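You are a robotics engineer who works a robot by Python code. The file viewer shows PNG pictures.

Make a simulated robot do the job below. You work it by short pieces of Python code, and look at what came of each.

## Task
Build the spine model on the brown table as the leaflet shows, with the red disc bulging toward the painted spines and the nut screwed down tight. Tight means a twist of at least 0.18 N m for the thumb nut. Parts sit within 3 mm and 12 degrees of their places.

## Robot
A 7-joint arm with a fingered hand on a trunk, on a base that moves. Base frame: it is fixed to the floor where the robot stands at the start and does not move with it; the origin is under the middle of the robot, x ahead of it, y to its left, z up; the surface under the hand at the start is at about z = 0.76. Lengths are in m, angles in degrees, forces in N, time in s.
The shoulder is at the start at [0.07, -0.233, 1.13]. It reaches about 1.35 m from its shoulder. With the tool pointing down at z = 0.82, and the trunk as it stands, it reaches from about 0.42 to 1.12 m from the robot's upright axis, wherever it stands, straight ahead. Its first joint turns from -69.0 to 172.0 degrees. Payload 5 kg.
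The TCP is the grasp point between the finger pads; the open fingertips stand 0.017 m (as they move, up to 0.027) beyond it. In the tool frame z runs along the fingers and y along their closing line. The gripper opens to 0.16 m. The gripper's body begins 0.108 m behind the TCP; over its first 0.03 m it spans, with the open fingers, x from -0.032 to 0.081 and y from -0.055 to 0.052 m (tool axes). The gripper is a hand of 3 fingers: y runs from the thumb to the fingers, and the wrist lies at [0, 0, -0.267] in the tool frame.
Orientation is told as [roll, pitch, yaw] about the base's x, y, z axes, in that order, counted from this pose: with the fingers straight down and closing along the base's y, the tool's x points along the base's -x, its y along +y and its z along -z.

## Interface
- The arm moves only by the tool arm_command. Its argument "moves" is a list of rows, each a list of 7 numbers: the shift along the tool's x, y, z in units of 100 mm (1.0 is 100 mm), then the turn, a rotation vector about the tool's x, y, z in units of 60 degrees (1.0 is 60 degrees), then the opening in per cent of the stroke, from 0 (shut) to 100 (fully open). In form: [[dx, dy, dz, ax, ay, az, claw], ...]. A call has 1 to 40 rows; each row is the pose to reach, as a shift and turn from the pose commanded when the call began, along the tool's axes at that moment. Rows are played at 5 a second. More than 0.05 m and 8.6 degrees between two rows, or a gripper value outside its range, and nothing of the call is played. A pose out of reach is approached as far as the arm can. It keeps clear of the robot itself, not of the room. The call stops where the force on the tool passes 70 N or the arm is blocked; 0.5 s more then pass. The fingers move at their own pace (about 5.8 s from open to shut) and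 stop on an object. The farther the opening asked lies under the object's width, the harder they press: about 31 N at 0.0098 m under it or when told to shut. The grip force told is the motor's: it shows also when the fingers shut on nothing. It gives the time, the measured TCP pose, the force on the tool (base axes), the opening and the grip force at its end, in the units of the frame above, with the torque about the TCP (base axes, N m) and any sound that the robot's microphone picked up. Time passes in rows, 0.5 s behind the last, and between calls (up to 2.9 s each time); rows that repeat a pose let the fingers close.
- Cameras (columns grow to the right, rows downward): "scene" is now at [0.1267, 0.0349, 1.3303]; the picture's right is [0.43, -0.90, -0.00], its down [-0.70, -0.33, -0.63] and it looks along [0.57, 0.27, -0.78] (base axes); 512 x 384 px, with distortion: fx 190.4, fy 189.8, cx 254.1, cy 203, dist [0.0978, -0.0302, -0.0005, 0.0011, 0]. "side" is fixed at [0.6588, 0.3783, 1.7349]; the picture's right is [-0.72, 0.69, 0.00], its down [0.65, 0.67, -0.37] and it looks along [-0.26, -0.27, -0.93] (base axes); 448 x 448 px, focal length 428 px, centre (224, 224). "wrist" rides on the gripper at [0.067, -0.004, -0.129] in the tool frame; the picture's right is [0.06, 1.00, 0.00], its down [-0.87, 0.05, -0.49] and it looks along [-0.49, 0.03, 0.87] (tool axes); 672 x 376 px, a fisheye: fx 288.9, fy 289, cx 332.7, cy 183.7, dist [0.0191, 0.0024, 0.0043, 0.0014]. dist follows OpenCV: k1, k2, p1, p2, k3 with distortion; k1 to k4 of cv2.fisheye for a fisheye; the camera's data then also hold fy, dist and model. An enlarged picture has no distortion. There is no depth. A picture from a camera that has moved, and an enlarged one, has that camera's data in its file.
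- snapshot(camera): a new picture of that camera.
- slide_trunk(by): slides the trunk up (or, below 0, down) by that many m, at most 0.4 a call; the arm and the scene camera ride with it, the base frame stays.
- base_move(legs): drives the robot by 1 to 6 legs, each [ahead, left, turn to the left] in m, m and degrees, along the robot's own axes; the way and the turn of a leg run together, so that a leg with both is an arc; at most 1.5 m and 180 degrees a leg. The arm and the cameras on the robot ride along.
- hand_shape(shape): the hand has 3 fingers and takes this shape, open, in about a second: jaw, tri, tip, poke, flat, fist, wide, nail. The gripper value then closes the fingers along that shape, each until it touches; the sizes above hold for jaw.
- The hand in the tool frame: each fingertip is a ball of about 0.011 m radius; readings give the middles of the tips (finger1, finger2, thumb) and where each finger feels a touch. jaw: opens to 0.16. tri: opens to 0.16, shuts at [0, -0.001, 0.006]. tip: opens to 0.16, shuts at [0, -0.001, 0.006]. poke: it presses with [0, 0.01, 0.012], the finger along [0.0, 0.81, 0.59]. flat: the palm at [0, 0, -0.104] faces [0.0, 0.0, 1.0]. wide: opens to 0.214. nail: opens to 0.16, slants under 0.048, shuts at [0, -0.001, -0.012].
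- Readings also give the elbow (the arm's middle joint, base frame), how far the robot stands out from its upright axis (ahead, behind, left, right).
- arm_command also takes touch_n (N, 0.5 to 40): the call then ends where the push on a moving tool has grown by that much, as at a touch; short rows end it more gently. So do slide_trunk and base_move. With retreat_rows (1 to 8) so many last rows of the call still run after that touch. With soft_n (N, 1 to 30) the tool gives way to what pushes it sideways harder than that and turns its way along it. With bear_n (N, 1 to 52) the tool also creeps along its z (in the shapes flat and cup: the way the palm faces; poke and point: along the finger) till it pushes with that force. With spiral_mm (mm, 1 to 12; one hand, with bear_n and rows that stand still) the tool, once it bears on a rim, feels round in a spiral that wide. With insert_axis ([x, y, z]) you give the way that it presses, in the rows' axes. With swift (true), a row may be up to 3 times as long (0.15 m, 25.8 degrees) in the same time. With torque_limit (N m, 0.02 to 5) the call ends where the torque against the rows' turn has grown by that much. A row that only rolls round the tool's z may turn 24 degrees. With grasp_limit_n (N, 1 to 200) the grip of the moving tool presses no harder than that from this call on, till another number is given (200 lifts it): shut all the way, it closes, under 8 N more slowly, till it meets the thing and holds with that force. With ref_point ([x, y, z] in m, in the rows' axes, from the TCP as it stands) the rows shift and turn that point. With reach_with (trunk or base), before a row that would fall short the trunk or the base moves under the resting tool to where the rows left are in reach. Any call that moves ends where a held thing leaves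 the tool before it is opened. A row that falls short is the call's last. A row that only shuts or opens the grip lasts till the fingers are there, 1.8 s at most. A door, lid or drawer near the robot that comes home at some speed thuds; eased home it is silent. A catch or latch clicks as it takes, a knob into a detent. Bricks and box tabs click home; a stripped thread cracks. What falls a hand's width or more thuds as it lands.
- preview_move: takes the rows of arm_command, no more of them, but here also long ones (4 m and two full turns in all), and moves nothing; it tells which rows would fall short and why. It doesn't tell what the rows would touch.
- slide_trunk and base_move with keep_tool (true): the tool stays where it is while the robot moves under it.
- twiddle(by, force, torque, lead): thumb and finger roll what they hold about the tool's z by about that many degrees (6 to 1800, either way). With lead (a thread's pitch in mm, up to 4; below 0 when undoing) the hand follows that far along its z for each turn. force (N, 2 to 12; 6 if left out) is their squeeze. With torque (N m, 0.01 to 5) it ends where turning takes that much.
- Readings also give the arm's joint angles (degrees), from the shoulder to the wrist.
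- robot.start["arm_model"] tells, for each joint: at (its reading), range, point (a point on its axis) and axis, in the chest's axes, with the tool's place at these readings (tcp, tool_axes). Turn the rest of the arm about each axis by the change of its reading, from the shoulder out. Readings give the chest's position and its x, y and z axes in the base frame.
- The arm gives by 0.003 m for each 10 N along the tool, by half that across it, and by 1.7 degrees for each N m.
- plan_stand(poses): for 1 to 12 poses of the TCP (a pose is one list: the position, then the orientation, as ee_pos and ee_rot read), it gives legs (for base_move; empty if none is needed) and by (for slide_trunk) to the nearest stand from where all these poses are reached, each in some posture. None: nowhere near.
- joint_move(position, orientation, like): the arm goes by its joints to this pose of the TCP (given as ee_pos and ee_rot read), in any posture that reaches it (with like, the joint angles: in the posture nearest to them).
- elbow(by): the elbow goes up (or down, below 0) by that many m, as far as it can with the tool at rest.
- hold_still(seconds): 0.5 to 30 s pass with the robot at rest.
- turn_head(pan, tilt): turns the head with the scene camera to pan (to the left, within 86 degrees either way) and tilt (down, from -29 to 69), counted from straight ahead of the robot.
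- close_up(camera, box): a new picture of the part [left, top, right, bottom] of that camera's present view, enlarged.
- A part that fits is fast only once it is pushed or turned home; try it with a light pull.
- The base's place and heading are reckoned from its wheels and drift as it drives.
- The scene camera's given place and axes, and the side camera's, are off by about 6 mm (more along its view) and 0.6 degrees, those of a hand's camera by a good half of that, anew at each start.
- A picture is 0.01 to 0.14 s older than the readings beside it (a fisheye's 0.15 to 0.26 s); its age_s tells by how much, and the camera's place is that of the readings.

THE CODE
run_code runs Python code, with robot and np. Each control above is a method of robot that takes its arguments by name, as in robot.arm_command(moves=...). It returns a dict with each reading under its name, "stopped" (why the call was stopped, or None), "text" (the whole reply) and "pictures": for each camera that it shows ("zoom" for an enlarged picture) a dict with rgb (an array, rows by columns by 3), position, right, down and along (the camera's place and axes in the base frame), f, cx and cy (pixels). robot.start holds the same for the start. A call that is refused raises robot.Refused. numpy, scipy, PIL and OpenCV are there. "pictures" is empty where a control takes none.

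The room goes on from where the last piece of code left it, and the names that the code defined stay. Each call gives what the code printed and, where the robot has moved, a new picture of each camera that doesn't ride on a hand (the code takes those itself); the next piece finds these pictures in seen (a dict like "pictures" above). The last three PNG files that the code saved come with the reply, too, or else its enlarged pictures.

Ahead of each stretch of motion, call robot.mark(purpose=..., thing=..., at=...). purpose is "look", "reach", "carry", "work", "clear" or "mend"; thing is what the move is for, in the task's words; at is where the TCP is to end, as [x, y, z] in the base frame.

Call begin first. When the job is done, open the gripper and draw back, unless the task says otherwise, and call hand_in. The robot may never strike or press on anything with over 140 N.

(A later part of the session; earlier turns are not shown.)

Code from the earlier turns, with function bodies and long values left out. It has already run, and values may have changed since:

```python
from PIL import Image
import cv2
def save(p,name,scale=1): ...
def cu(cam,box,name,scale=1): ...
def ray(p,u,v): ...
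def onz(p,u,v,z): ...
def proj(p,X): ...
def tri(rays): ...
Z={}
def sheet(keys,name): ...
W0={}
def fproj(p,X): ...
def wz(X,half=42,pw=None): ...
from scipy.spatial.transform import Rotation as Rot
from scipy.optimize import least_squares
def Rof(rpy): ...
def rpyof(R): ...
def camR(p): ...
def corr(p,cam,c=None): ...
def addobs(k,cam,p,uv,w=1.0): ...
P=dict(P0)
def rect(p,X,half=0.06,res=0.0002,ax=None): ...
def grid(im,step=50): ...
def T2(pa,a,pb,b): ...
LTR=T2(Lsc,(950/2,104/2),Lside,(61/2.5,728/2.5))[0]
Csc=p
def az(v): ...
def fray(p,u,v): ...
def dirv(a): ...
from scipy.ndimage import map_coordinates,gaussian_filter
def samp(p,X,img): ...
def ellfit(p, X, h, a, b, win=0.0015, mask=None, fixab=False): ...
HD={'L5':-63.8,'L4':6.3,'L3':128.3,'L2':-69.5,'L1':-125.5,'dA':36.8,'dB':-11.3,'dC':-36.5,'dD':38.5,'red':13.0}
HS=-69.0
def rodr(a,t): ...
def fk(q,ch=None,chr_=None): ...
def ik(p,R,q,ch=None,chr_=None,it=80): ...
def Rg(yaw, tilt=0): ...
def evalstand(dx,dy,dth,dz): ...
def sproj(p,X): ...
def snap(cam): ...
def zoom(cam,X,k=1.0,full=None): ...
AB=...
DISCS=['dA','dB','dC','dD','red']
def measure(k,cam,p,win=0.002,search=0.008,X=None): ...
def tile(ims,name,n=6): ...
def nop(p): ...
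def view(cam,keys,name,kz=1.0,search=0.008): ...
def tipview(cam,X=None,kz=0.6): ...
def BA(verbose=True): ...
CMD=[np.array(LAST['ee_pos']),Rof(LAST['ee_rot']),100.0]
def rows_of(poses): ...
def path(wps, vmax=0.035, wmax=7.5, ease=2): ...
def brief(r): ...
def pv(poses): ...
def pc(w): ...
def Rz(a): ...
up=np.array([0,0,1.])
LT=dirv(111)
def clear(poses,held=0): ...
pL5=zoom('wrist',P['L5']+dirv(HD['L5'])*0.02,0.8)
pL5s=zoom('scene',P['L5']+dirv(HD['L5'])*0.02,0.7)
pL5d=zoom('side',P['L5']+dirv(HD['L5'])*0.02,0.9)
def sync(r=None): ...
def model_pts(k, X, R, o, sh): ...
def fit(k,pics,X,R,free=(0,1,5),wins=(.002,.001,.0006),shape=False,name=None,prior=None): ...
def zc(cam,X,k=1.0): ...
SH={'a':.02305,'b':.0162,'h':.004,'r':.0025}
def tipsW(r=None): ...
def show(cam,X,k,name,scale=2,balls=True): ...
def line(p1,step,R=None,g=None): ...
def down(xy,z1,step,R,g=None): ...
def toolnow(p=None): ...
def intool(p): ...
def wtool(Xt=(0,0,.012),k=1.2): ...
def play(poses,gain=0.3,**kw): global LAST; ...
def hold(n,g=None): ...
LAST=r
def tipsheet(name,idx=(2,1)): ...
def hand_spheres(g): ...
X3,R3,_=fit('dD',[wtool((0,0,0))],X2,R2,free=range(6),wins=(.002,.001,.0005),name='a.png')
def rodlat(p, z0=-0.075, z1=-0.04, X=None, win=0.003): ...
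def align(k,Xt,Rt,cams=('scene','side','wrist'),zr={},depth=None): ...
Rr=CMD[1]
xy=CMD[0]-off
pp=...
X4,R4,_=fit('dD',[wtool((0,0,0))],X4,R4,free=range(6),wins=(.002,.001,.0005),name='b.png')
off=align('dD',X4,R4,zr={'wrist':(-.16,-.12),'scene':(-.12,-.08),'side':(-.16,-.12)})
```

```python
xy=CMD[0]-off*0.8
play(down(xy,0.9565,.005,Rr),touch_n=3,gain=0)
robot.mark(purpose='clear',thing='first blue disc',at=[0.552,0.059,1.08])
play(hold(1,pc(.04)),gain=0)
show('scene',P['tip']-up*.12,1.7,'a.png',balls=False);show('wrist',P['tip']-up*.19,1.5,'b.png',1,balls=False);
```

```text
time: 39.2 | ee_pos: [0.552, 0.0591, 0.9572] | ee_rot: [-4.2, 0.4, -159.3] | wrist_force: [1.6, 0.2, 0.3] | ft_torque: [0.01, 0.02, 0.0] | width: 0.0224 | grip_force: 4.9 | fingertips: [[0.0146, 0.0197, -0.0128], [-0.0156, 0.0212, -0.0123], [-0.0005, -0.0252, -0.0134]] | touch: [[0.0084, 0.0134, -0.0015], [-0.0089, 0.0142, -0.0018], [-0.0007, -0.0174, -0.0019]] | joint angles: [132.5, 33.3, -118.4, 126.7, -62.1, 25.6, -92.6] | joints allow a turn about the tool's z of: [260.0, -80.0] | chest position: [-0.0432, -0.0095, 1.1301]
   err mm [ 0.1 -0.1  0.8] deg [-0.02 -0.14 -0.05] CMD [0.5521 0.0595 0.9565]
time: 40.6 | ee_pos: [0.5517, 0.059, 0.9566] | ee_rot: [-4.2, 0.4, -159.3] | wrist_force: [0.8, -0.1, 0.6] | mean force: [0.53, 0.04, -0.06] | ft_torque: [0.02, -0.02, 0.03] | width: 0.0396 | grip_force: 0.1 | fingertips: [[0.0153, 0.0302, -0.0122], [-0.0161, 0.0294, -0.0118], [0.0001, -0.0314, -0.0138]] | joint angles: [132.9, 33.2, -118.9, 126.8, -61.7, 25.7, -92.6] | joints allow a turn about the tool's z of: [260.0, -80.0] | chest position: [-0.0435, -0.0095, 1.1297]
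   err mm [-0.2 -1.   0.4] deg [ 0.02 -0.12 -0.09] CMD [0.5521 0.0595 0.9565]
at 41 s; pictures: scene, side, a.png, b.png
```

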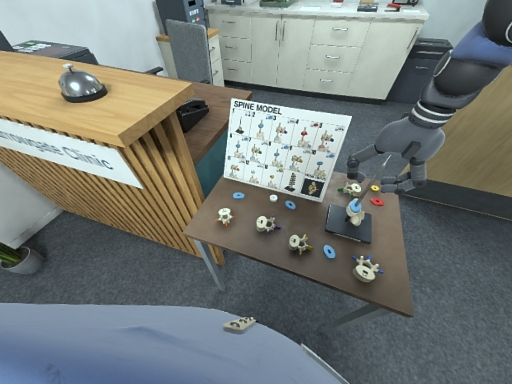

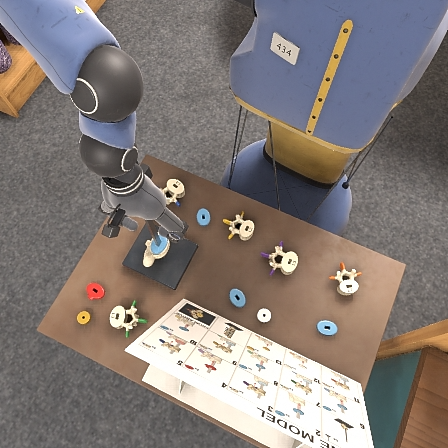

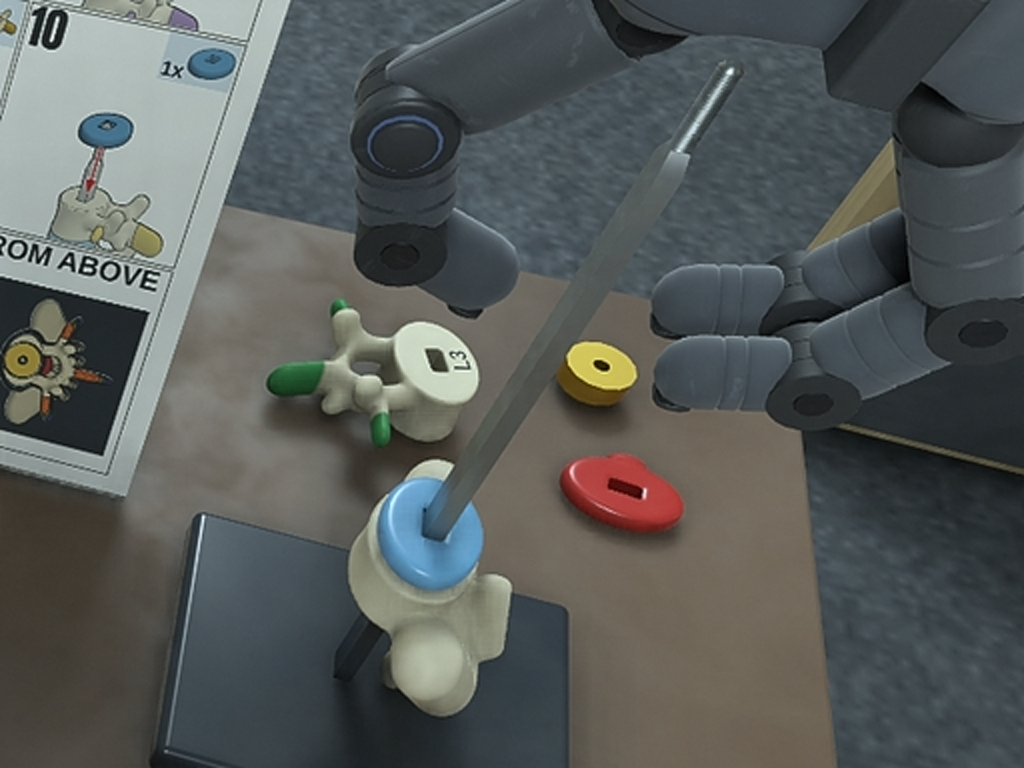

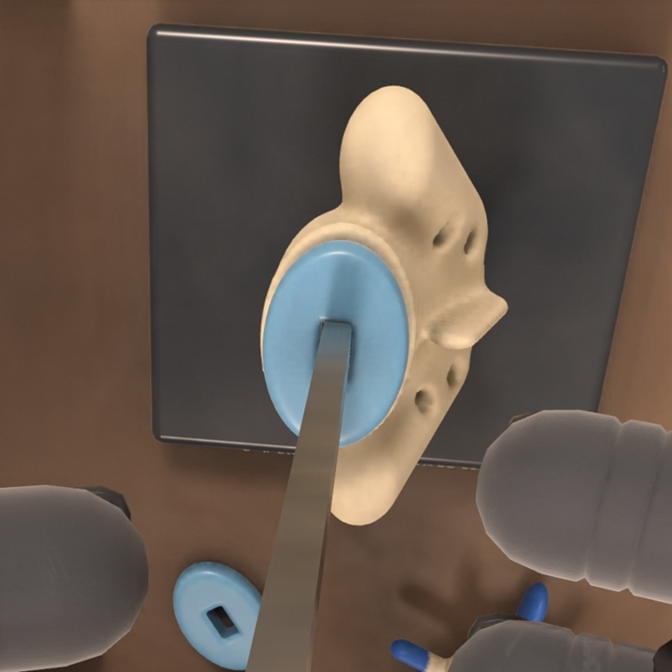

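```python
Xh=CMD[0]+CMD[1]@[-.03,0,-.12]
def wire(cam,k,name):
    p=zc(cam,Xh,k);im=cv2.resize(p['rgb'],None,fx=2,fy=2,interpolation=cv2.INTER_CUBIC)
    for z in(-.104,-.135,-.167):
        q=proj(p,CMD[0]+np.array([[-.035,-.05,z],[-.035,0,z],[-.035,.05,z]])@CMD[1].T)*2
        cv2.polylines(im,[q.astype(np.int32)],False,(0,255,0));cv2.circle(im,tuple(int(a) for a in q[1]),3,(255,0,0),-1)
    Image.fromarray(im).save(name);return p
ph1=wire('scene',1.3,'a.png');ph2=wire('side',2,'b.png')
pfirst=dict(Csc)
for k in ['dA','dB','dC','red']:
    X,R,_=fit(k,[corr(Z[k][1],'side')],[P[k][0],P[k][1],.763],Rz(HD[k]));P[k]=X;HD[k]=az(R[:,0])
```

```text
dA fit [0.3977 0.4305 0.763 ] [ 0.   0.  35.1] inliers [0.89] 
dB fit [0.4943 0.2458 0.763 ] [  0.    0.  -10.5] inliers [0.96] 
dC fit [0.4155 0.0461 0.763 ] [  0.    0.  -36.9] inliers [0.91] 
red fit [0.7179 0.0099 0.763 ] [ 0.   0.  13.2] inliers [0.71]
at 41 s; pictures: a.png, b.png
```

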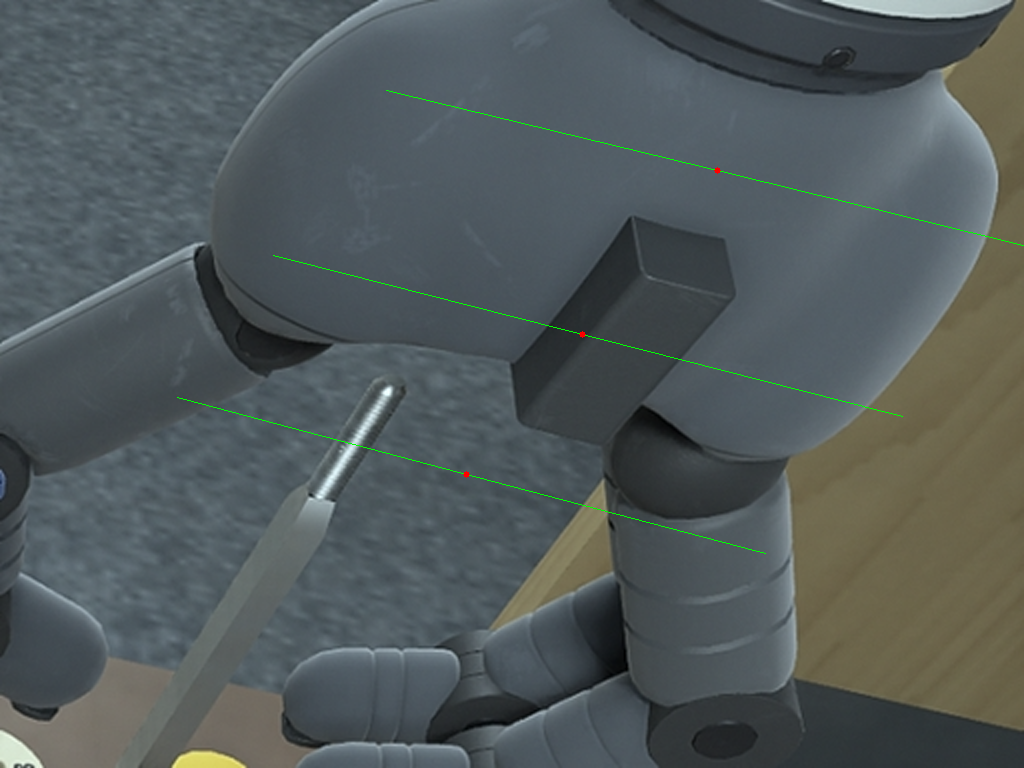

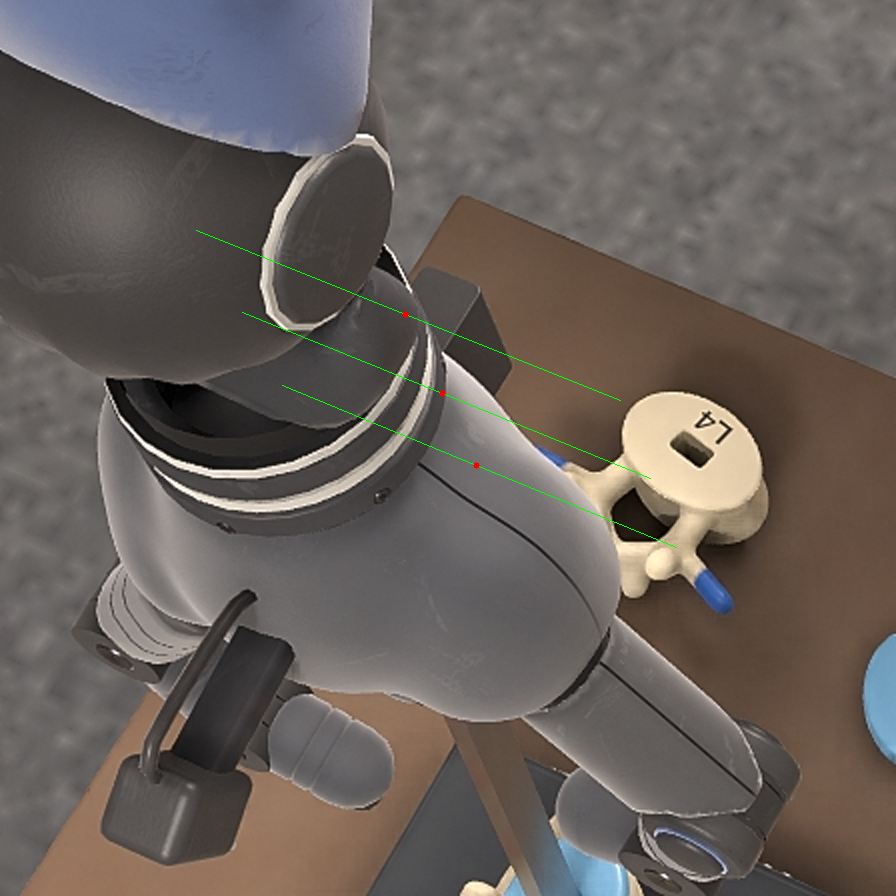

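```python
for a,b in(((643,277),(477,283)),((519,425),(512,366)),((733,296),(430,265))):
    X,e=tri([ray(ph1,a[0]/2,a[1]/2),ray(ph2,b[0]/2,b[1]/2)]);print(CMD[1].T@(X-CMD[0]),np.round(e,4))
print(CMD[1].T@(P['tip']-CMD[0]))
Xs=P['tip']-up*.195
pics=[zc('scene',Xs,.7),zc('side',Xs,.7)];X,R,_=fit('dD',pics,Xs,Rz(111),free=(0,1,2,5),wins=(.004,.002,.001,.0005),name='a.png');STACK=X[2]+.004;print(STACK)
```

```text
[-0.0516 -0.0052 -0.1566] [0.0007 0.0007]
[-0.0507 -0.0055 -0.1256] [0. 0.]
[-0.0517  0.0069 -0.1568] [0.0002 0.0002]
[-0.001  -0.0068 -0.0972]
dD fit [0.5508 0.059  0.8599] [  0.   0. 110.] inliers [0.6  0.55] 
0.8639261493059682
at 41 s; pictures: a.png
```

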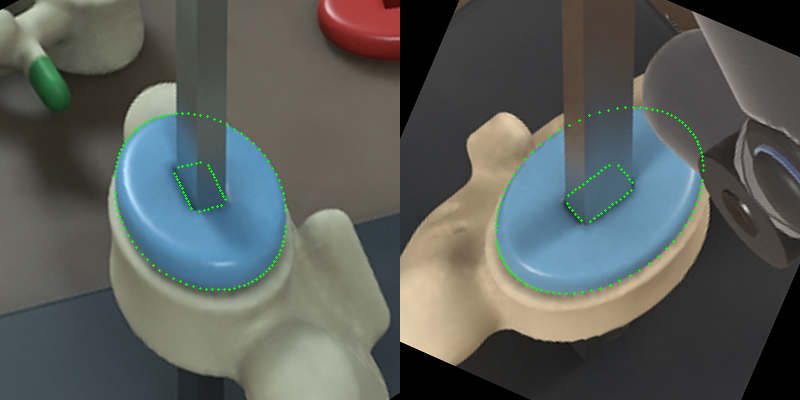

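```python
def shape(s):
    global LAST
    r=robot.hand_shape(shape=s);LAST=r;brief(r);CMD[2]=min(100,pc(r['width']))
def vgrasp(k,tilt,hgt,yaw=None,yc=.0029,xc=0):
    R=Rg(HD[k]+180 if yaw is None else yaw,tilt);c=P[k].copy();c[2]+=hgt-.025
    return c-R@[xc,yc,.006],R
HD.update(L5=-63.9,L4=6.6,L3=128.4,L2=-69.4,L1=-125.6)
gp,gR=vgrasp('L5',26,.0211)
robot.mark(purpose='reach',thing='purple vertebra',at=[float(a) for a in gp])
shape('jaw')
p0=CMD[0].copy()
wps=[(p0+dirv(201)*.01+up*.07,Rof([-2,0,199]),pc(.14)),(np.array([.48,.075,1.075]),Rof([0,-5,180]),pc(.12)),(np.array([.38,.22,.95]),Rof([0,-20,130]),pc(.07)),(gp+up*.035,gR,pc(.064))]
pp=path(wps);print(clear(pp[1:]),clear(pp[5:]),len(pp));pv(pp)
```

```text
time: 41.5 | ee_pos: [0.5517, 0.059, 0.9565] | ee_rot: [-4.2, 0.4, -159.3] | wrist_force: [0.3, 0.3, 1.0] | ft_torque: [-0.01, -0.01, -0.01] | width: 0.1586 | grip_force: 0.1 | fingertips: [[0.0159, 0.0854, 0.0075], [-0.015, 0.0863, 0.0066], [-0.0003, -0.0897, 0.007]] | joint angles: [132.9, 33.2, -118.9, 126.8, -61.7, 25.7, -92.6] | chest position: [-0.0435, -0.0095, 1.1297]
{'rod': 0.027, 'leaf': 0.121, 'counter': 0.242} {'rod': 0.054, 'leaf': 0.121, 'counter': 0.242} 19
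19 rows; every row is in reach
fingertips at the last pose, as now bent (base frame): [[0.283, 0.223, 0.807], [0.271, 0.247, 0.821], [0.436, 0.312, 0.816]]
at 41 s; pictures: scene, side
```

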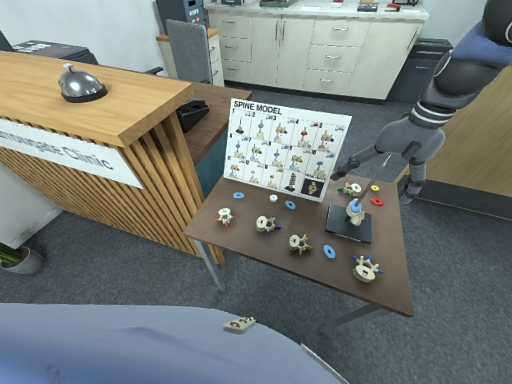

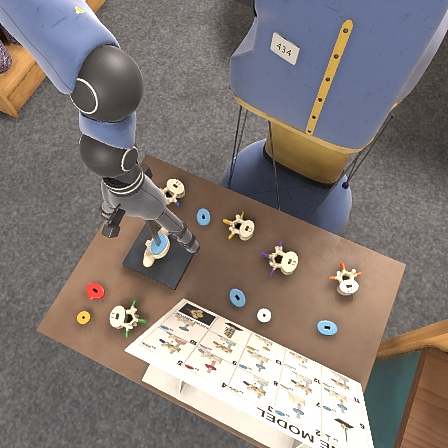

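```python
def soft_end(pp):
    # a small last step, so that the arm has settled when the pictures are taken
    (a,Ra,ga),(b,Rb,gb)=(pp[-2] if len(pp)>1 else tuple(CMD)),pp[-1];d=Rot.from_matrix(Rb@Ra.T).as_rotvec()
    return pp[:-1]+[(a+.9*(b-a),Rot.from_rotvec(.9*d).as_matrix()@Ra,gb),pp[-1]]
play(soft_end(pp))
def locate(k,name='a.png',kz=1.3):
    Xt=CMD[1].T@(P[k]-CMD[0]);Rt=CMD[1].T@Rz(HD[k]);p=wtool(Xt,kz)
    q=dict(p);q['position']=CMD[0]+CMD[1]@p['position']
    for a in('right','down','along'): q[a]=CMD[1]@p[a]
    X,R,_=fit(k,[q],P[k],Rz(HD[k]),free=(0,1),wins=(.003,.002));X,R,_=fit(k,[q],X,R,free=(0,1,5) if k not in('wash','nut') else(0,1),wins=(.001,.0005),name=name);print('   shift mm',((X-P[k])*1000).round(1))
    return X,az(R[:,0])
X,h=locate('L5');save(snap('wrist'),'b.png',1.5)
```

```text
time: 45.8 | ee_pos: [0.3559, 0.2712, 0.8208] | ee_rot: [0.1, -25.9, 116.2] | wrist_force: [1.1, 0.4, -0.2] | ft_torque: [-0.03, 0.0, -0.02] | width: 0.0647 | grip_force: 0.0 | fingertips: [[0.0149, 0.0426, 0.0064], [-0.0152, 0.0433, 0.0056], [-0.0001, -0.0436, 0.005]] | joint angles: [107.7, 19.7, -107.1, 132.7, -45.5, -0.4, 12.0] | joints allow a turn about the tool's z of: [160.0, -180.0] | chest position: [-0.0452, -0.0074, 1.1285]
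   err mm [0.4 0.2 0.9] deg [-0.13  0.04  0.13] CMD [0.3562 0.2703 0.8206]
L5 fit [0.3541 0.2698 0.7838] [  0.    0.  -63.9] inliers [0.44] 
L5 fit [0.3539 0.2699 0.7838] [  0.    0.  -65.2] inliers [0.52] 
   shift mm [ 1.6 -1.5  0. ]
at 46 s; pictures: scene, side, a.png, b.png
```

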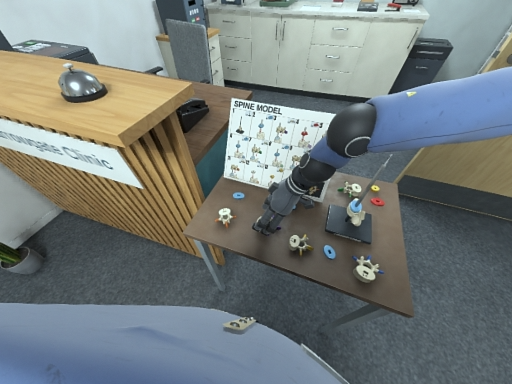

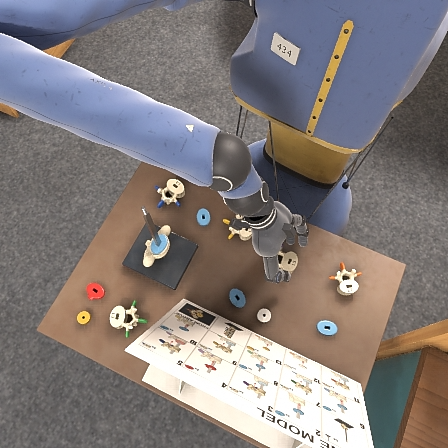

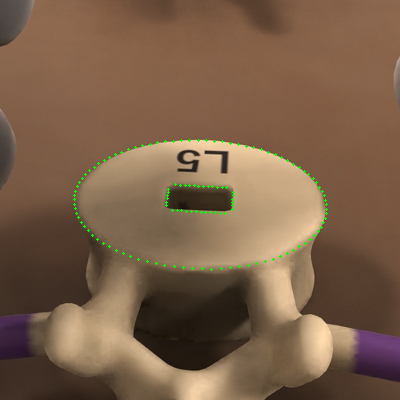

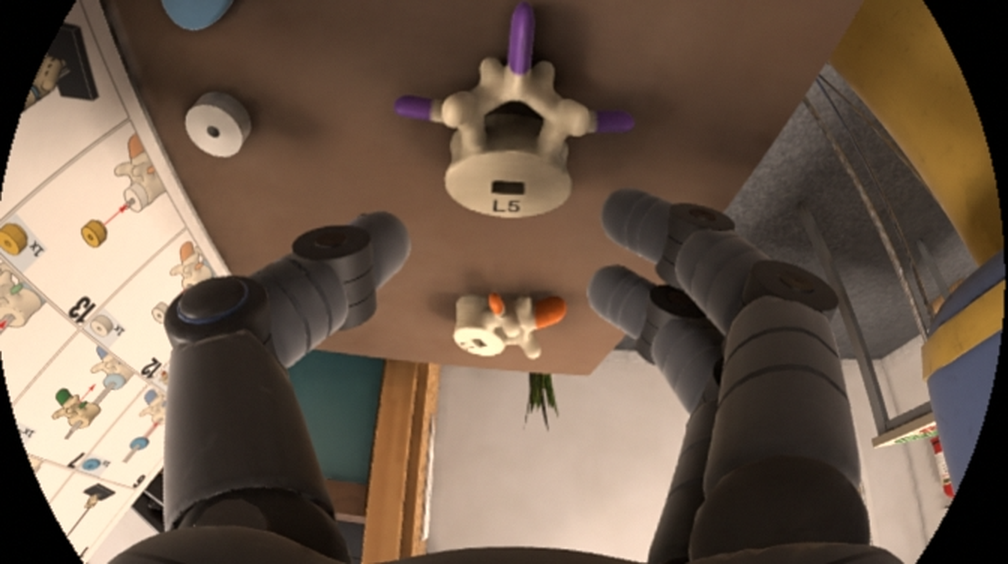

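```python
def segd(a,b,X):
    t=np.clip((X-a)@(b-a)/((b-a)@(b-a)),0,1);return np.linalg.norm(a+t*(b-a)-X)
def armclear(poses):
    q=np.array(LAST['joint angles']);ch=np.array(LAST['chest position']);cr=np.array(LAST['chest axes']).T;m=9;mm=99;ml=9
    for p,R,g in poses:
        q,e,mg=ik(p,R,q,ch,cr,it=8);ps=fk(q,ch,cr)[2];mm=min(mm,mg)
        for a,b in((ps[3],ps[4]),(ps[4],ps[5]),(ps[3],ps[5])):
            m=min(m,min(segd(a,b,P['tip']-up*z) for z in(0,.05,.1)));ml=min(ml,min(segd(a,b,LTR+LT*t) for t in(0,.1,.2,.3,.4)))
    return dict(forearm_axis_rod=round(m,3),forearm_axis_leaf=round(ml,3),joint_margin=round(mm))
print(LAST['elbow'])
P['L5']=(P['L5']+X)/2;HD['L5']=-64.1
gp,gR=vgrasp('L5',26,.0211);pp=path([(gp,gR,pc(.06))],vmax=.015,ease=1);ac=armclear(pp);print(ac,clear(pp))
if ac['forearm_axis_rod']>.09:
    play(pp);play(hold(4,0),grasp_limit_n=12)
    Xt=CMD[1].T@(P['L5']-CMD[0]);Rt=CMD[1].T@Rz(HD['L5'])
    X1,R1,_=fit('L5',[wtool(Xt,1.4)],Xt,Rt,free=range(6),wins=(.003,.002,.001,.0005),name='a.png');save(snap('wrist'),'b.png',1.5)
    print(Xt,Rot.from_matrix(CMD[1]@R1).as_euler('xyz',degrees=True))
```

```text
[0.627, -0.2185, 1.283]
{'forearm_axis_rod': np.float64(0.085), 'forearm_axis_leaf': np.float64(0.304), 'joint_margin': 12} {'rod': 0.123, 'leaf': 0.103, 'counter': 0.242}
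at 46 s; pictures: none, as the robot has not moved
```

```python
print(armclear(hold(1)),[round(rodlat(zc(c,P['tip']-up*.06,.7))[1]*1000,2) for c in('scene','side')])
play(pp);play(hold(4,0),grasp_limit_n=12);print(LAST['elbow'])
Xt=CMD[1].T@(P['L5']-CMD[0]);Rt=CMD[1].T@Rz(HD['L5'])
X1,R1,_=fit('L5',[wtool(Xt,1.4)],Xt,Rt,free=range(6),wins=(.003,.002,.001,.0005),name='a.png');save(snap('wrist'),'b.png',1.5)
print(Xt,Rot.from_matrix(CMD[1]@R1).as_euler('xyz',degrees=True))
```

```text
{'forearm_axis_rod': np.float64(0.107), 'forearm_axis_leaf': np.float64(0.312), 'joint_margin': 12} [np.float64(0.0), np.float64(-0.05)]
time: 47.0 | ee_pos: [0.358, 0.2709, 0.7857] | ee_rot: [0.2, -26.0, 115.7] | wrist_force: [-0.4, 1.4, 3.1] | ft_torque: [-0.06, 0.12, -0.03] | width: 0.0608 | grip_force: 0.1 | fingertips: [[0.0149, 0.0402, 0.0063], [-0.0158, 0.0415, 0.0059], [0.0001, -0.0421, 0.005]] | touch: [[0.0215, 0.0396, 0.0195], -, -] | joint angles: [104.5, 19.4, -108.9, 131.9, -45.2, -3.7, 10.1] | joints allow a turn about the tool's z of: [160.0, -180.0] | chest position: [-0.0454, -0.0075, 1.1286]
   err mm [0.9 0.5 0.4] deg [-0.12  0.1  -0.15] CMD [0.3571 0.2697 0.7854]
time: 49.1 | ee_pos: [0.3574, 0.2696, 0.7851] | ee_rot: [0.2, -26.0, 115.7] | wrist_force: [0.3, -0.7, 2.2] | mean force: [-0.72, -0.24, 2.95] | ft_torque: [-0.06, 0.06, 0.03] | width: 0.0409 | grip_force: 11.6 | fingertips: [[0.0152, 0.0293, 0.0067], [-0.0148, 0.0314, 0.0064], [0.0004, -0.0317, 0.0049]] | touch: [[0.0134, 0.0243, 0.0109], [-0.0106, 0.024, 0.0051], [-0.0022, -0.0232, 0.0055]] | joint angles: [104.5, 19.4, -108.9, 132.0, -45.2, -3.7, 10.2] | joints allow a turn about the tool's z of: [160.0, -180.0] | chest position: [-0.0453, -0.0075, 1.1285]
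   err mm [ 0.1 -0.6 -0.2] deg [-0.1   0.06 -0.1 ] CMD [0.3572 0.2695 0.7854]
[0.633, -0.2114, 1.2523]
L5 fit [-0.0038  0.0029  0.0062] [176.   23.8  -6.4] inliers [0.67] 
[-0.0018  0.0032  0.0026] [ -1.2366   2.0436 -58.3108]
at 49 s; pictures: scene, side, a.png, b.png
```

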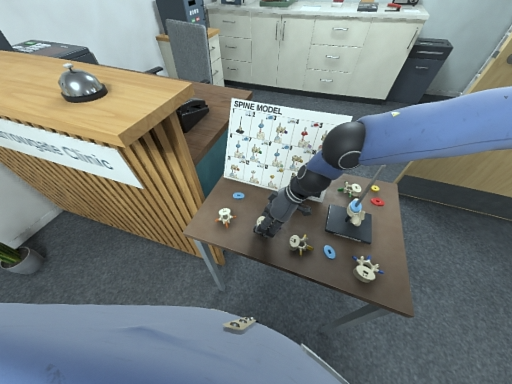

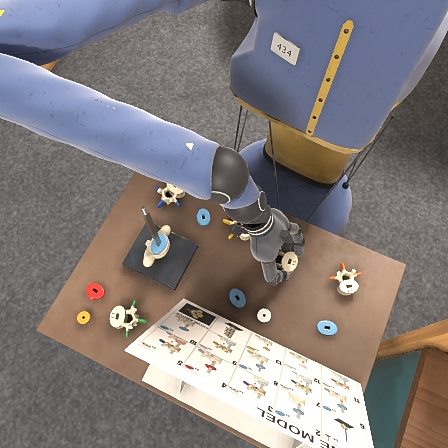

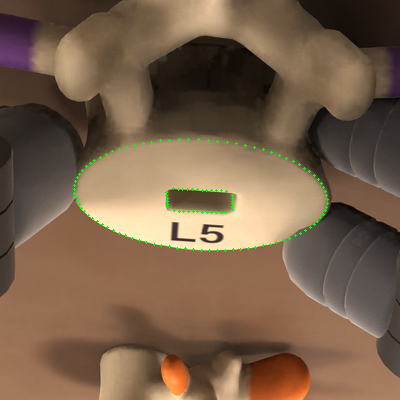

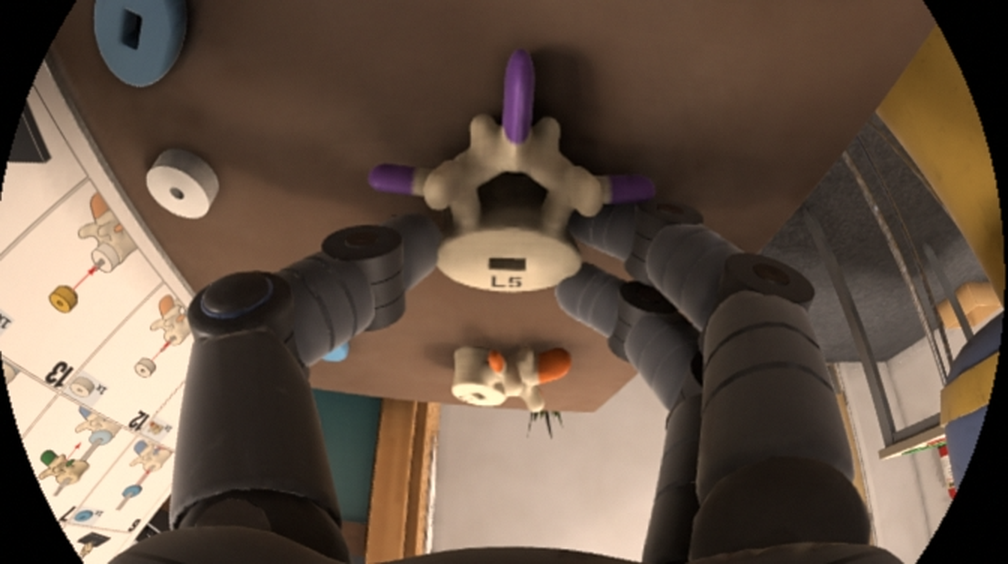

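```python
robot.mark(purpose='carry',thing='purple vertebra',at=[0.554,0.056,0.892])
p0=CMD[0].copy();R_=CMD[1]
pp=soft_end(path([(p0+up*.05,R_,0),(np.array([.39,.225,.97]),Rz(-4)@R_,0)],vmax=.03,ease=3));print(armclear(pp));play(pp)
def inhand(k,X,R,cams=('scene','side'),kz=1.4):
    X2,R2,_=fit(k,[wtool(X,kz)],X,R,free=range(6),wins=(.003,.002,.001,.0005,.0004),name='b.png')
    Xw=CMD[0]+CMD[1]@X2;Rw=CMD[1]@R2;print('   world by wrist',Xw,Rot.from_matrix(Rw).as_euler('xyz',degrees=True).round(1))
    pics=[]
    for cam in cams:
        p=zc(cam,Xw,.7);pics.append(p);a,b,_=fit(k,[p],Xw,Rw,free=(0,1),wins=(.003,.002));fit(k,[p],a,b,free=(0,1,3,4,5),wins=(.0015,.001,.0005))
    if len(pics)>1: fit(k,pics,Xw,Rw,free=range(6),wins=(.003,.002,.001,.0005),name='c.png')
    return X2,R2
X2,R2=inhand('L5',X1,R1)
```

```text
{'forearm_axis_rod': np.float64(0.088), 'forearm_axis_leaf': np.float64(0.305), 'joint_margin': 10}
time: 51.9 | ee_pos: [0.3897, 0.2258, 0.9695] | ee_rot: [-0.1, -26.1, 112.1] | wrist_force: [0.6, -0.1, -0.4] | ft_torque: [0.01, -0.05, 0.01] | width: 0.0408 | grip_force: 12.1 | fingertips: [[0.0152, 0.0293, 0.0067], [-0.0148, 0.0314, 0.0064], [0.0004, -0.0317, 0.0049]] | touch: [[0.0107, 0.0223, 0.0083], [-0.0108, 0.024, 0.005], [-0.0025, -0.0232, 0.006]] | joint angles: [119.8, 29.1, -99.6, 134.6, -48.9, 15.2, 18.7] | joints allow a turn about the tool's z of: [150.0, -190.0] | chest position: [-0.0444, -0.0094, 1.129]
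   err mm [-0.1 -0.4  0.2] deg [ 0.08 -0.17  0.17] CMD [0.39   0.2249 0.9701]
L5 fit [-0.0037  0.0031  0.006 ] [-178.4   23.8    0.8] inliers [0.73] 
   world by wrist [0.3849 0.2293 0.9663] [  1.2   2.1 -68.8]
L5 fit [0.3871 0.2281 0.9663] [  1.2   2.1 -68.8] inliers [0.16] 
L5 fit [0.3879 0.2284 0.9663] [  0.3  -5.  -63.4] inliers [0.28] 
L5 fit [0.384  0.2263 0.9663] [  1.2   2.1 -68.8] inliers [0.36] 
L5 fit [0.3842 0.2264 0.9663] [  2.1  -4.8 -66. ] inliers [0.63] 
L5 fit [0.3851 0.2269 0.9688] [  2.3  -3.5 -66. ] inliers [0.22 0.56]
at 52 s; pictures: scene, side, b.png, c.png
```

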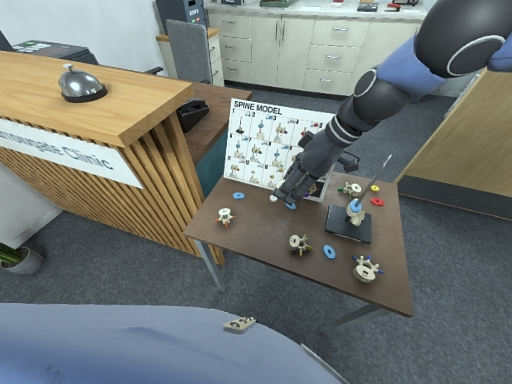

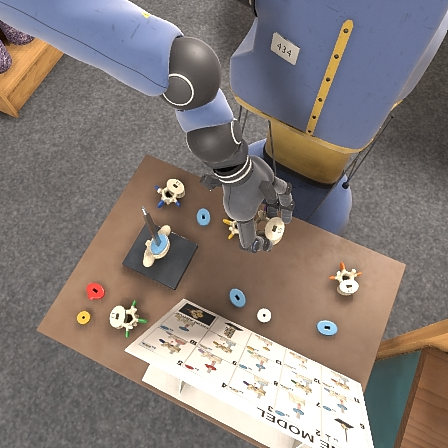

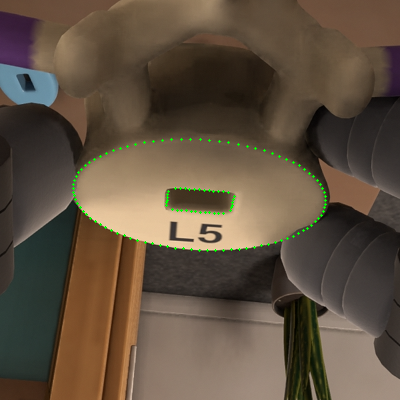

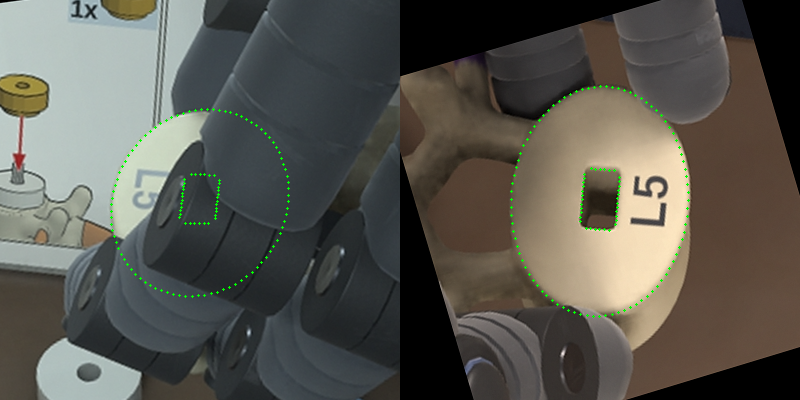

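```python
from scipy.ndimage import label as cclabel,binary_fill_holes,binary_opening
HUE={'L5':(120,160,60),'L4':(100,125,90),'L3':(45,85,80),'L2':(17,35,135),'L1':(3,16,150)}
def cmask(p,k):
    hsv=cv2.cvtColor(cv2.GaussianBlur(p['rgb'],(3,3),0),cv2.COLOR_RGB2HSV);a,b,s=HUE[k]
    return binary_fill_holes(binary_opening((hsv[...,0]>=a)&(hsv[...,0]<=b)&(hsv[...,1]>s)&(hsv[...,2]>(70 if k in('L1','L2') else 15)),iterations=1))
def blobs(p,k,Xs):
    m=cmask(p,k);L,n=cclabel(m);cs=[]
    for i in range(1,n+1):
        yy,xx=np.nonzero(L==i)
        if len(xx)>60: cs.append((xx.mean()+.5,yy.mean()+.5))
    cs=np.array(cs);uv=proj(p,Xs);return np.array([cs[np.linalg.norm(cs-u,axis=1).argmin()] for u in uv]),m
LM={}
def mkLM(k,pics,X,h,name='a.png'):
    s=AB[k][0]/.0252;g=np.array([[.031*s,.036*s,-.006],[.031*s,-.036*s,-.006],[.06*s,0,-.012]]);Xs=X+g@Rz(h).T;U=[];ims=[]
    for p in pics:
        u,m=blobs(p,k,Xs);U.append(u);im=p['rgb'].copy();im[m&~binary_opening(m,iterations=1)]=255
        cv2.drawContours(im,cv2.findContours(m.astype(np.uint8),0,1)[0],-1,(0,255,255),1);ims.append(cv2.resize(im,(int(im.shape[1]*448/im.shape[0]),448)))
    out=[]
    for i in range(3):
        Y,e=tri([ray(p,*u[i]) for p,u in zip(pics,U)]);out.append(Rz(h).T@(Y-X));print((out[-1]*1000).round(2),np.round(np.array(e)*1000,2))
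    LM[k]=np.array(out);tile(ims,name)
def recentre(p,k,X,h):
    # shift this picture's camera so that it sees the part's top exactly at X
    Y,_,_=fit(k,[p],X,Rz(h),free=(0,1),wins=(.003,.0015,.0006));q=dict(p);q['position']=p['position']+(X-Y);return q
XL=np.array([.3523,.2714,.7838])
mkLM('L5',[recentre(corr(p,c),'L5',XL,-63.9) for p,c in((pL5,'wrist'),(pL5s,'scene'),(pL5d,'side'),(W0['L5'],'wrist'))],XL,-63.9)
def pnp(k,pics,X,R,name='b.png'):
    # landmarks + centre of the top face, in one or more pictures
    obs=[];ims=[]
    for it in range(2):
        obs=[];ims=[]
        for p in pics:
            u,m=blobs(p,k,X+LM[k]@R.T);Y,_,_=fit(k,[p],X,R,free=(0,1),wins=(.003,.0015,.0006));obs.append([ray(p,*a) for a in u]+[ray(p,*proj(p,Y))])
        L=np.vstack([LM[k],[0,0,0]])
        def res(y):
            R2=Rot.from_rotvec(y[3:],degrees=True).as_matrix()@R;Q=X+y[:3]*.001+L@R2.T
            return np.concatenate([np.cross(q-o,d)*1000 for ob in obs for q,(o,d) in zip(Q,ob)])
        s=least_squares(res,np.zeros(6));X=X+s.x[:3]*.001;R=Rot.from_rotvec(s.x[3:],degrees=True).as_matrix()@R
    for p in pics:
        im=p['rgb'].copy();cv2.drawContours(im,cv2.findContours(cmask(p,k).astype(np.uint8),0,1)[0],-1,(0,255,255),1)
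        for u in proj(p,np.vstack([model_pts(k,X,R,p['position'],SH)[0],X+L@R.T])): cv2.circle(im,(int(u[0]),int(u[1])),1,(0,255,0),-1)
        ims.append(im)
    tile(ims,name);print('pnp',X,Rot.from_matrix(R).as_euler('xyz',degrees=True).round(1),'res',np.linalg.norm(s.fun.reshape(-1,3),axis=1).round(2));return X,R
pw=wtool(X2+R2@[.03,0,-.005],2.0);X3,R3=pnp('L5',[pw],X2,R2)
print(CMD[0]+CMD[1]@X3,Rot.from_matrix(CMD[1]@R3).as_euler('xyz',degrees=True))
```

```text
L5 fit [0.3517 0.2712 0.7838] [  0.    0.  -63.9] inliers [0.68] 
L5 fit [0.3524 0.2716 0.7838] [  0.    0.  -63.9] inliers [0.65] 
L5 fit [0.3522 0.2717 0.7838] [  0.    0.  -63.9] inliers [0.66] 
L5 fit [0.3532 0.2713 0.7838] [  0.    0.  -63.9] inliers [0.67] 
[31.1  36.68 -5.9 ] [0.57 0.74 0.41 0.48]
[ 30.77 -36.27  -6.26] [0.44 0.44 0.51 0.45]
[ 58.6   -0.24 -11.35] [0.47 0.77 0.7  0.89]
L5 fit [-0.0038  0.0031  0.006 ] [-178.4   23.8    0.8] inliers [0.71] 
L5 fit [-0.0015  0.0027  0.0024] [178.5  23.4  -2.1] inliers [0.37] 
pnp [-0.0015  0.0029  0.0028] [178.6  24.1  -1.9] res [0.21 0.38 0.37 0.25]
[0.3863 0.2262 0.9682] [ -0.5544   1.8055 -66.3495]
at 52 s; pictures: a.png, b.png
```

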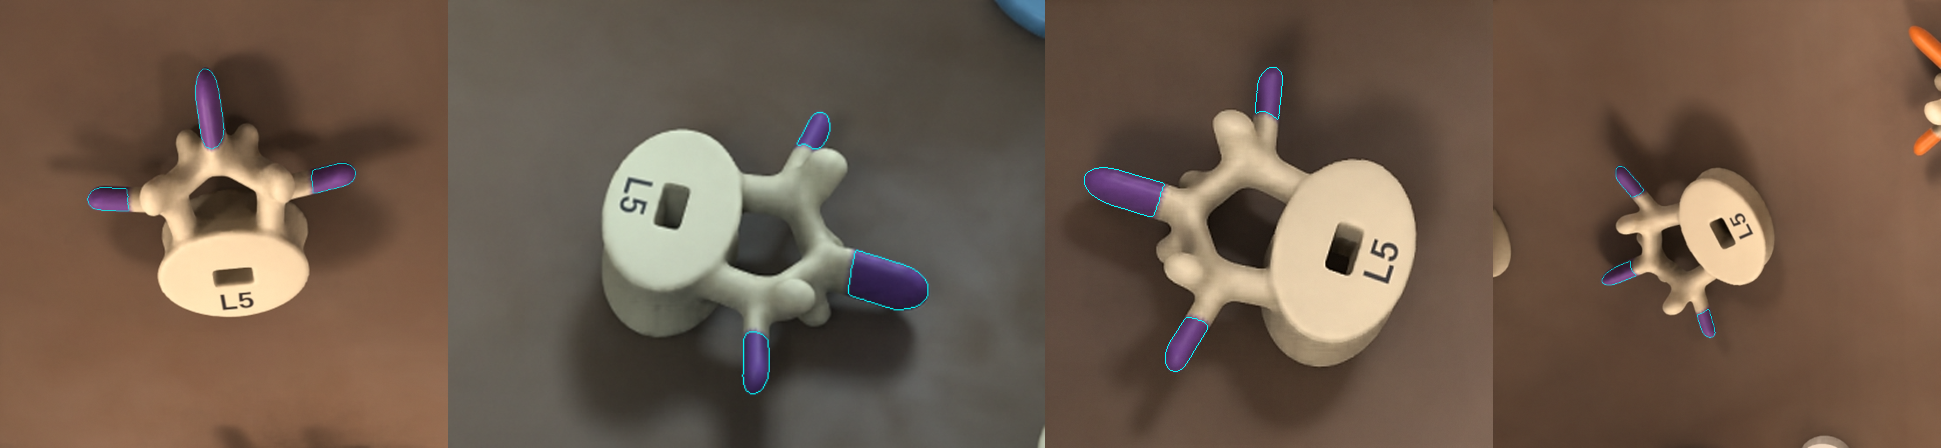

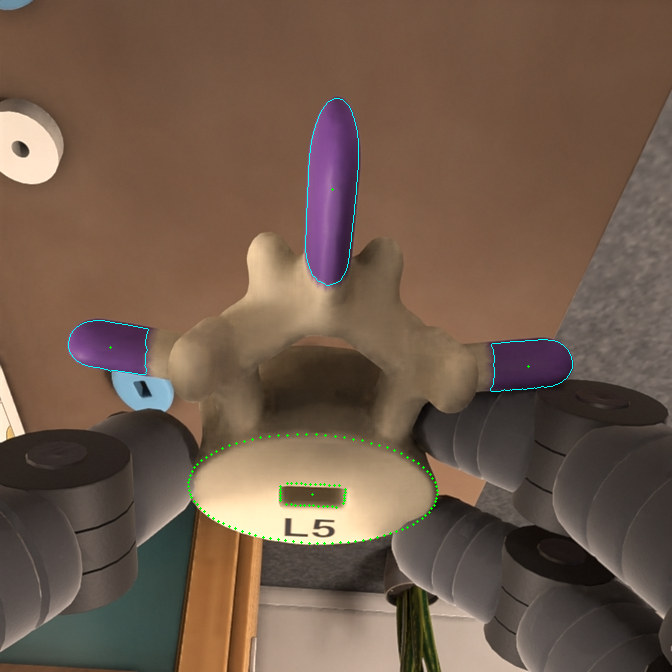

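```python
def RotE(e): return Rot.from_euler('xyz',e,degrees=True).as_matrix()
R3=CMD[1].T@RotE([-.2,.8,-66.3])
Rr=Rz(HS)@R3.T;tgt=P['tip']+[.0008,.0003,.025+.007]-Rr@X3;print(rpyof(Rr),tgt)
pp=soft_end(path([(np.array([.47,.145,1.10]),Rr,0),(tgt,Rr,0)],vmax=.03));print(clear(pp),armclear(pp))
for p,R,g in pp: print(p,round(np.linalg.norm((p-P['tip'])[:2]),3))
play(pp)
X3b,R3b=pnp('L5',[wtool(X3+R3@[.03,0,-.005],2.0)],X3,R3)
off=align('L5',X3,R3,zr={'wrist':(-.14,-.09),'side':(-.11,-.07)})
show('scene',P['tip']+up*.02+dirv(HS)*.02,1.0,'c.png',balls=False);
```

```text
[ -0.2324 -25.172  109.2745] [0.5553 0.0574 1.0878]
{'rod': 0.014, 'leaf': 0.187, 'counter': 0.295} {'forearm_axis_rod': np.float64(0.207), 'forearm_axis_leaf': np.float64(0.362), 'joint_margin': 10}
[0.3923 0.2226 0.9787] 0.228
[0.3974 0.2177 0.9958] 0.221
[0.406  0.2093 1.0207] 0.209
[0.416  0.1994 1.0446] 0.195
[0.4278 0.1875 1.0667] 0.178
[0.442  0.1732 1.0855] 0.158
[0.4594 0.1557 1.0979] 0.133
[0.4787 0.1362 1.1   ] 0.106
[0.4981 0.1164 1.0994] 0.078
[0.5174 0.0965 1.0974] 0.051
[0.5365 0.0768 1.0937] 0.023
[0.549  0.0638 1.09  ] 0.006
[0.5546 0.058  1.088 ] 0.004
[0.5553 0.0574 1.0878] 0.005
time: 54.9 | ee_pos: [0.5546, 0.0558, 1.0882] | ee_rot: [-0.2, -25.4, 109.4] | wrist_force: [-0.1, 0.1, -0.7] | ft_torque: [0.04, 0.02, -0.01] | width: 0.0408 | grip_force: 12.1 | fingertips: [[0.0152, 0.0293, 0.0067], [-0.0148, 0.0314, 0.0064], [0.0004, -0.0317, 0.0049]] | touch: [[0.0113, 0.023, 0.0084], [-0.0108, 0.0238, 0.0054], [-0.002, -0.0236, 0.0057]] | joint angles: [130.0, 49.4, -103.3, 123.5, -61.6, 36.8, -5.8] | joints allow a turn about the tool's z of: [180.0, -170.0] | chest position: [-0.044, -0.0102, 1.1301]
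   err mm [-0.1 -1.   0.2] deg [0.24 0.06 0.12] CMD [0.5552 0.0571 1.0878]
L5 fit [-0.0021  0.0026  0.0028] [178.9  25.2  -2. ] inliers [0.62] 
L5 fit [-0.0015  0.0026  0.0024] [178.7  23.   -1.8] inliers [0.37] 
pnp [-0.0016  0.0028  0.0028] [178.6  23.9  -1.9] res [0.17 0.33 0.31 0.23]
L5 fit [0.5542 0.058  1.0859] [  0.    0.1 -69. ] inliers [0.29] 
L5 fit [0.5542 0.0585 1.0859] [  0.    0.1 -74.7] inliers [0.44] 
    scene e -89 rod -0.05 dw 0.05 hole-rod 0.2
L5 fit [0.5509 0.057  1.0859] [  0.    0.1 -69. ] inliers [0.5] 
L5 fit [0.5511 0.057  1.0859] [  0.    0.1 -67.7] inliers [0.57] 
    side e 161 rod -0.05 dw 0.05 hole-rod -0.56
L5 fit [0.5521 0.0593 1.0859] [  0.    0.1 -69. ] inliers [0.61] 
L5 fit [0.5521 0.0593 1.0859] [  0.    0.1 -69.3] inliers [0.58] 
    wrist e 23 rod 2.05 dw 0.35 hole-rod -0.64
hole - rod mm [-0.02 -0.5 ] resid [0.3  0.42 0.42] tri [0.5519 0.0581 1.0871] expected [0.5517 0.0586 1.0859]
at 55 s; pictures: scene, side, b.png, a.png, c.png
```

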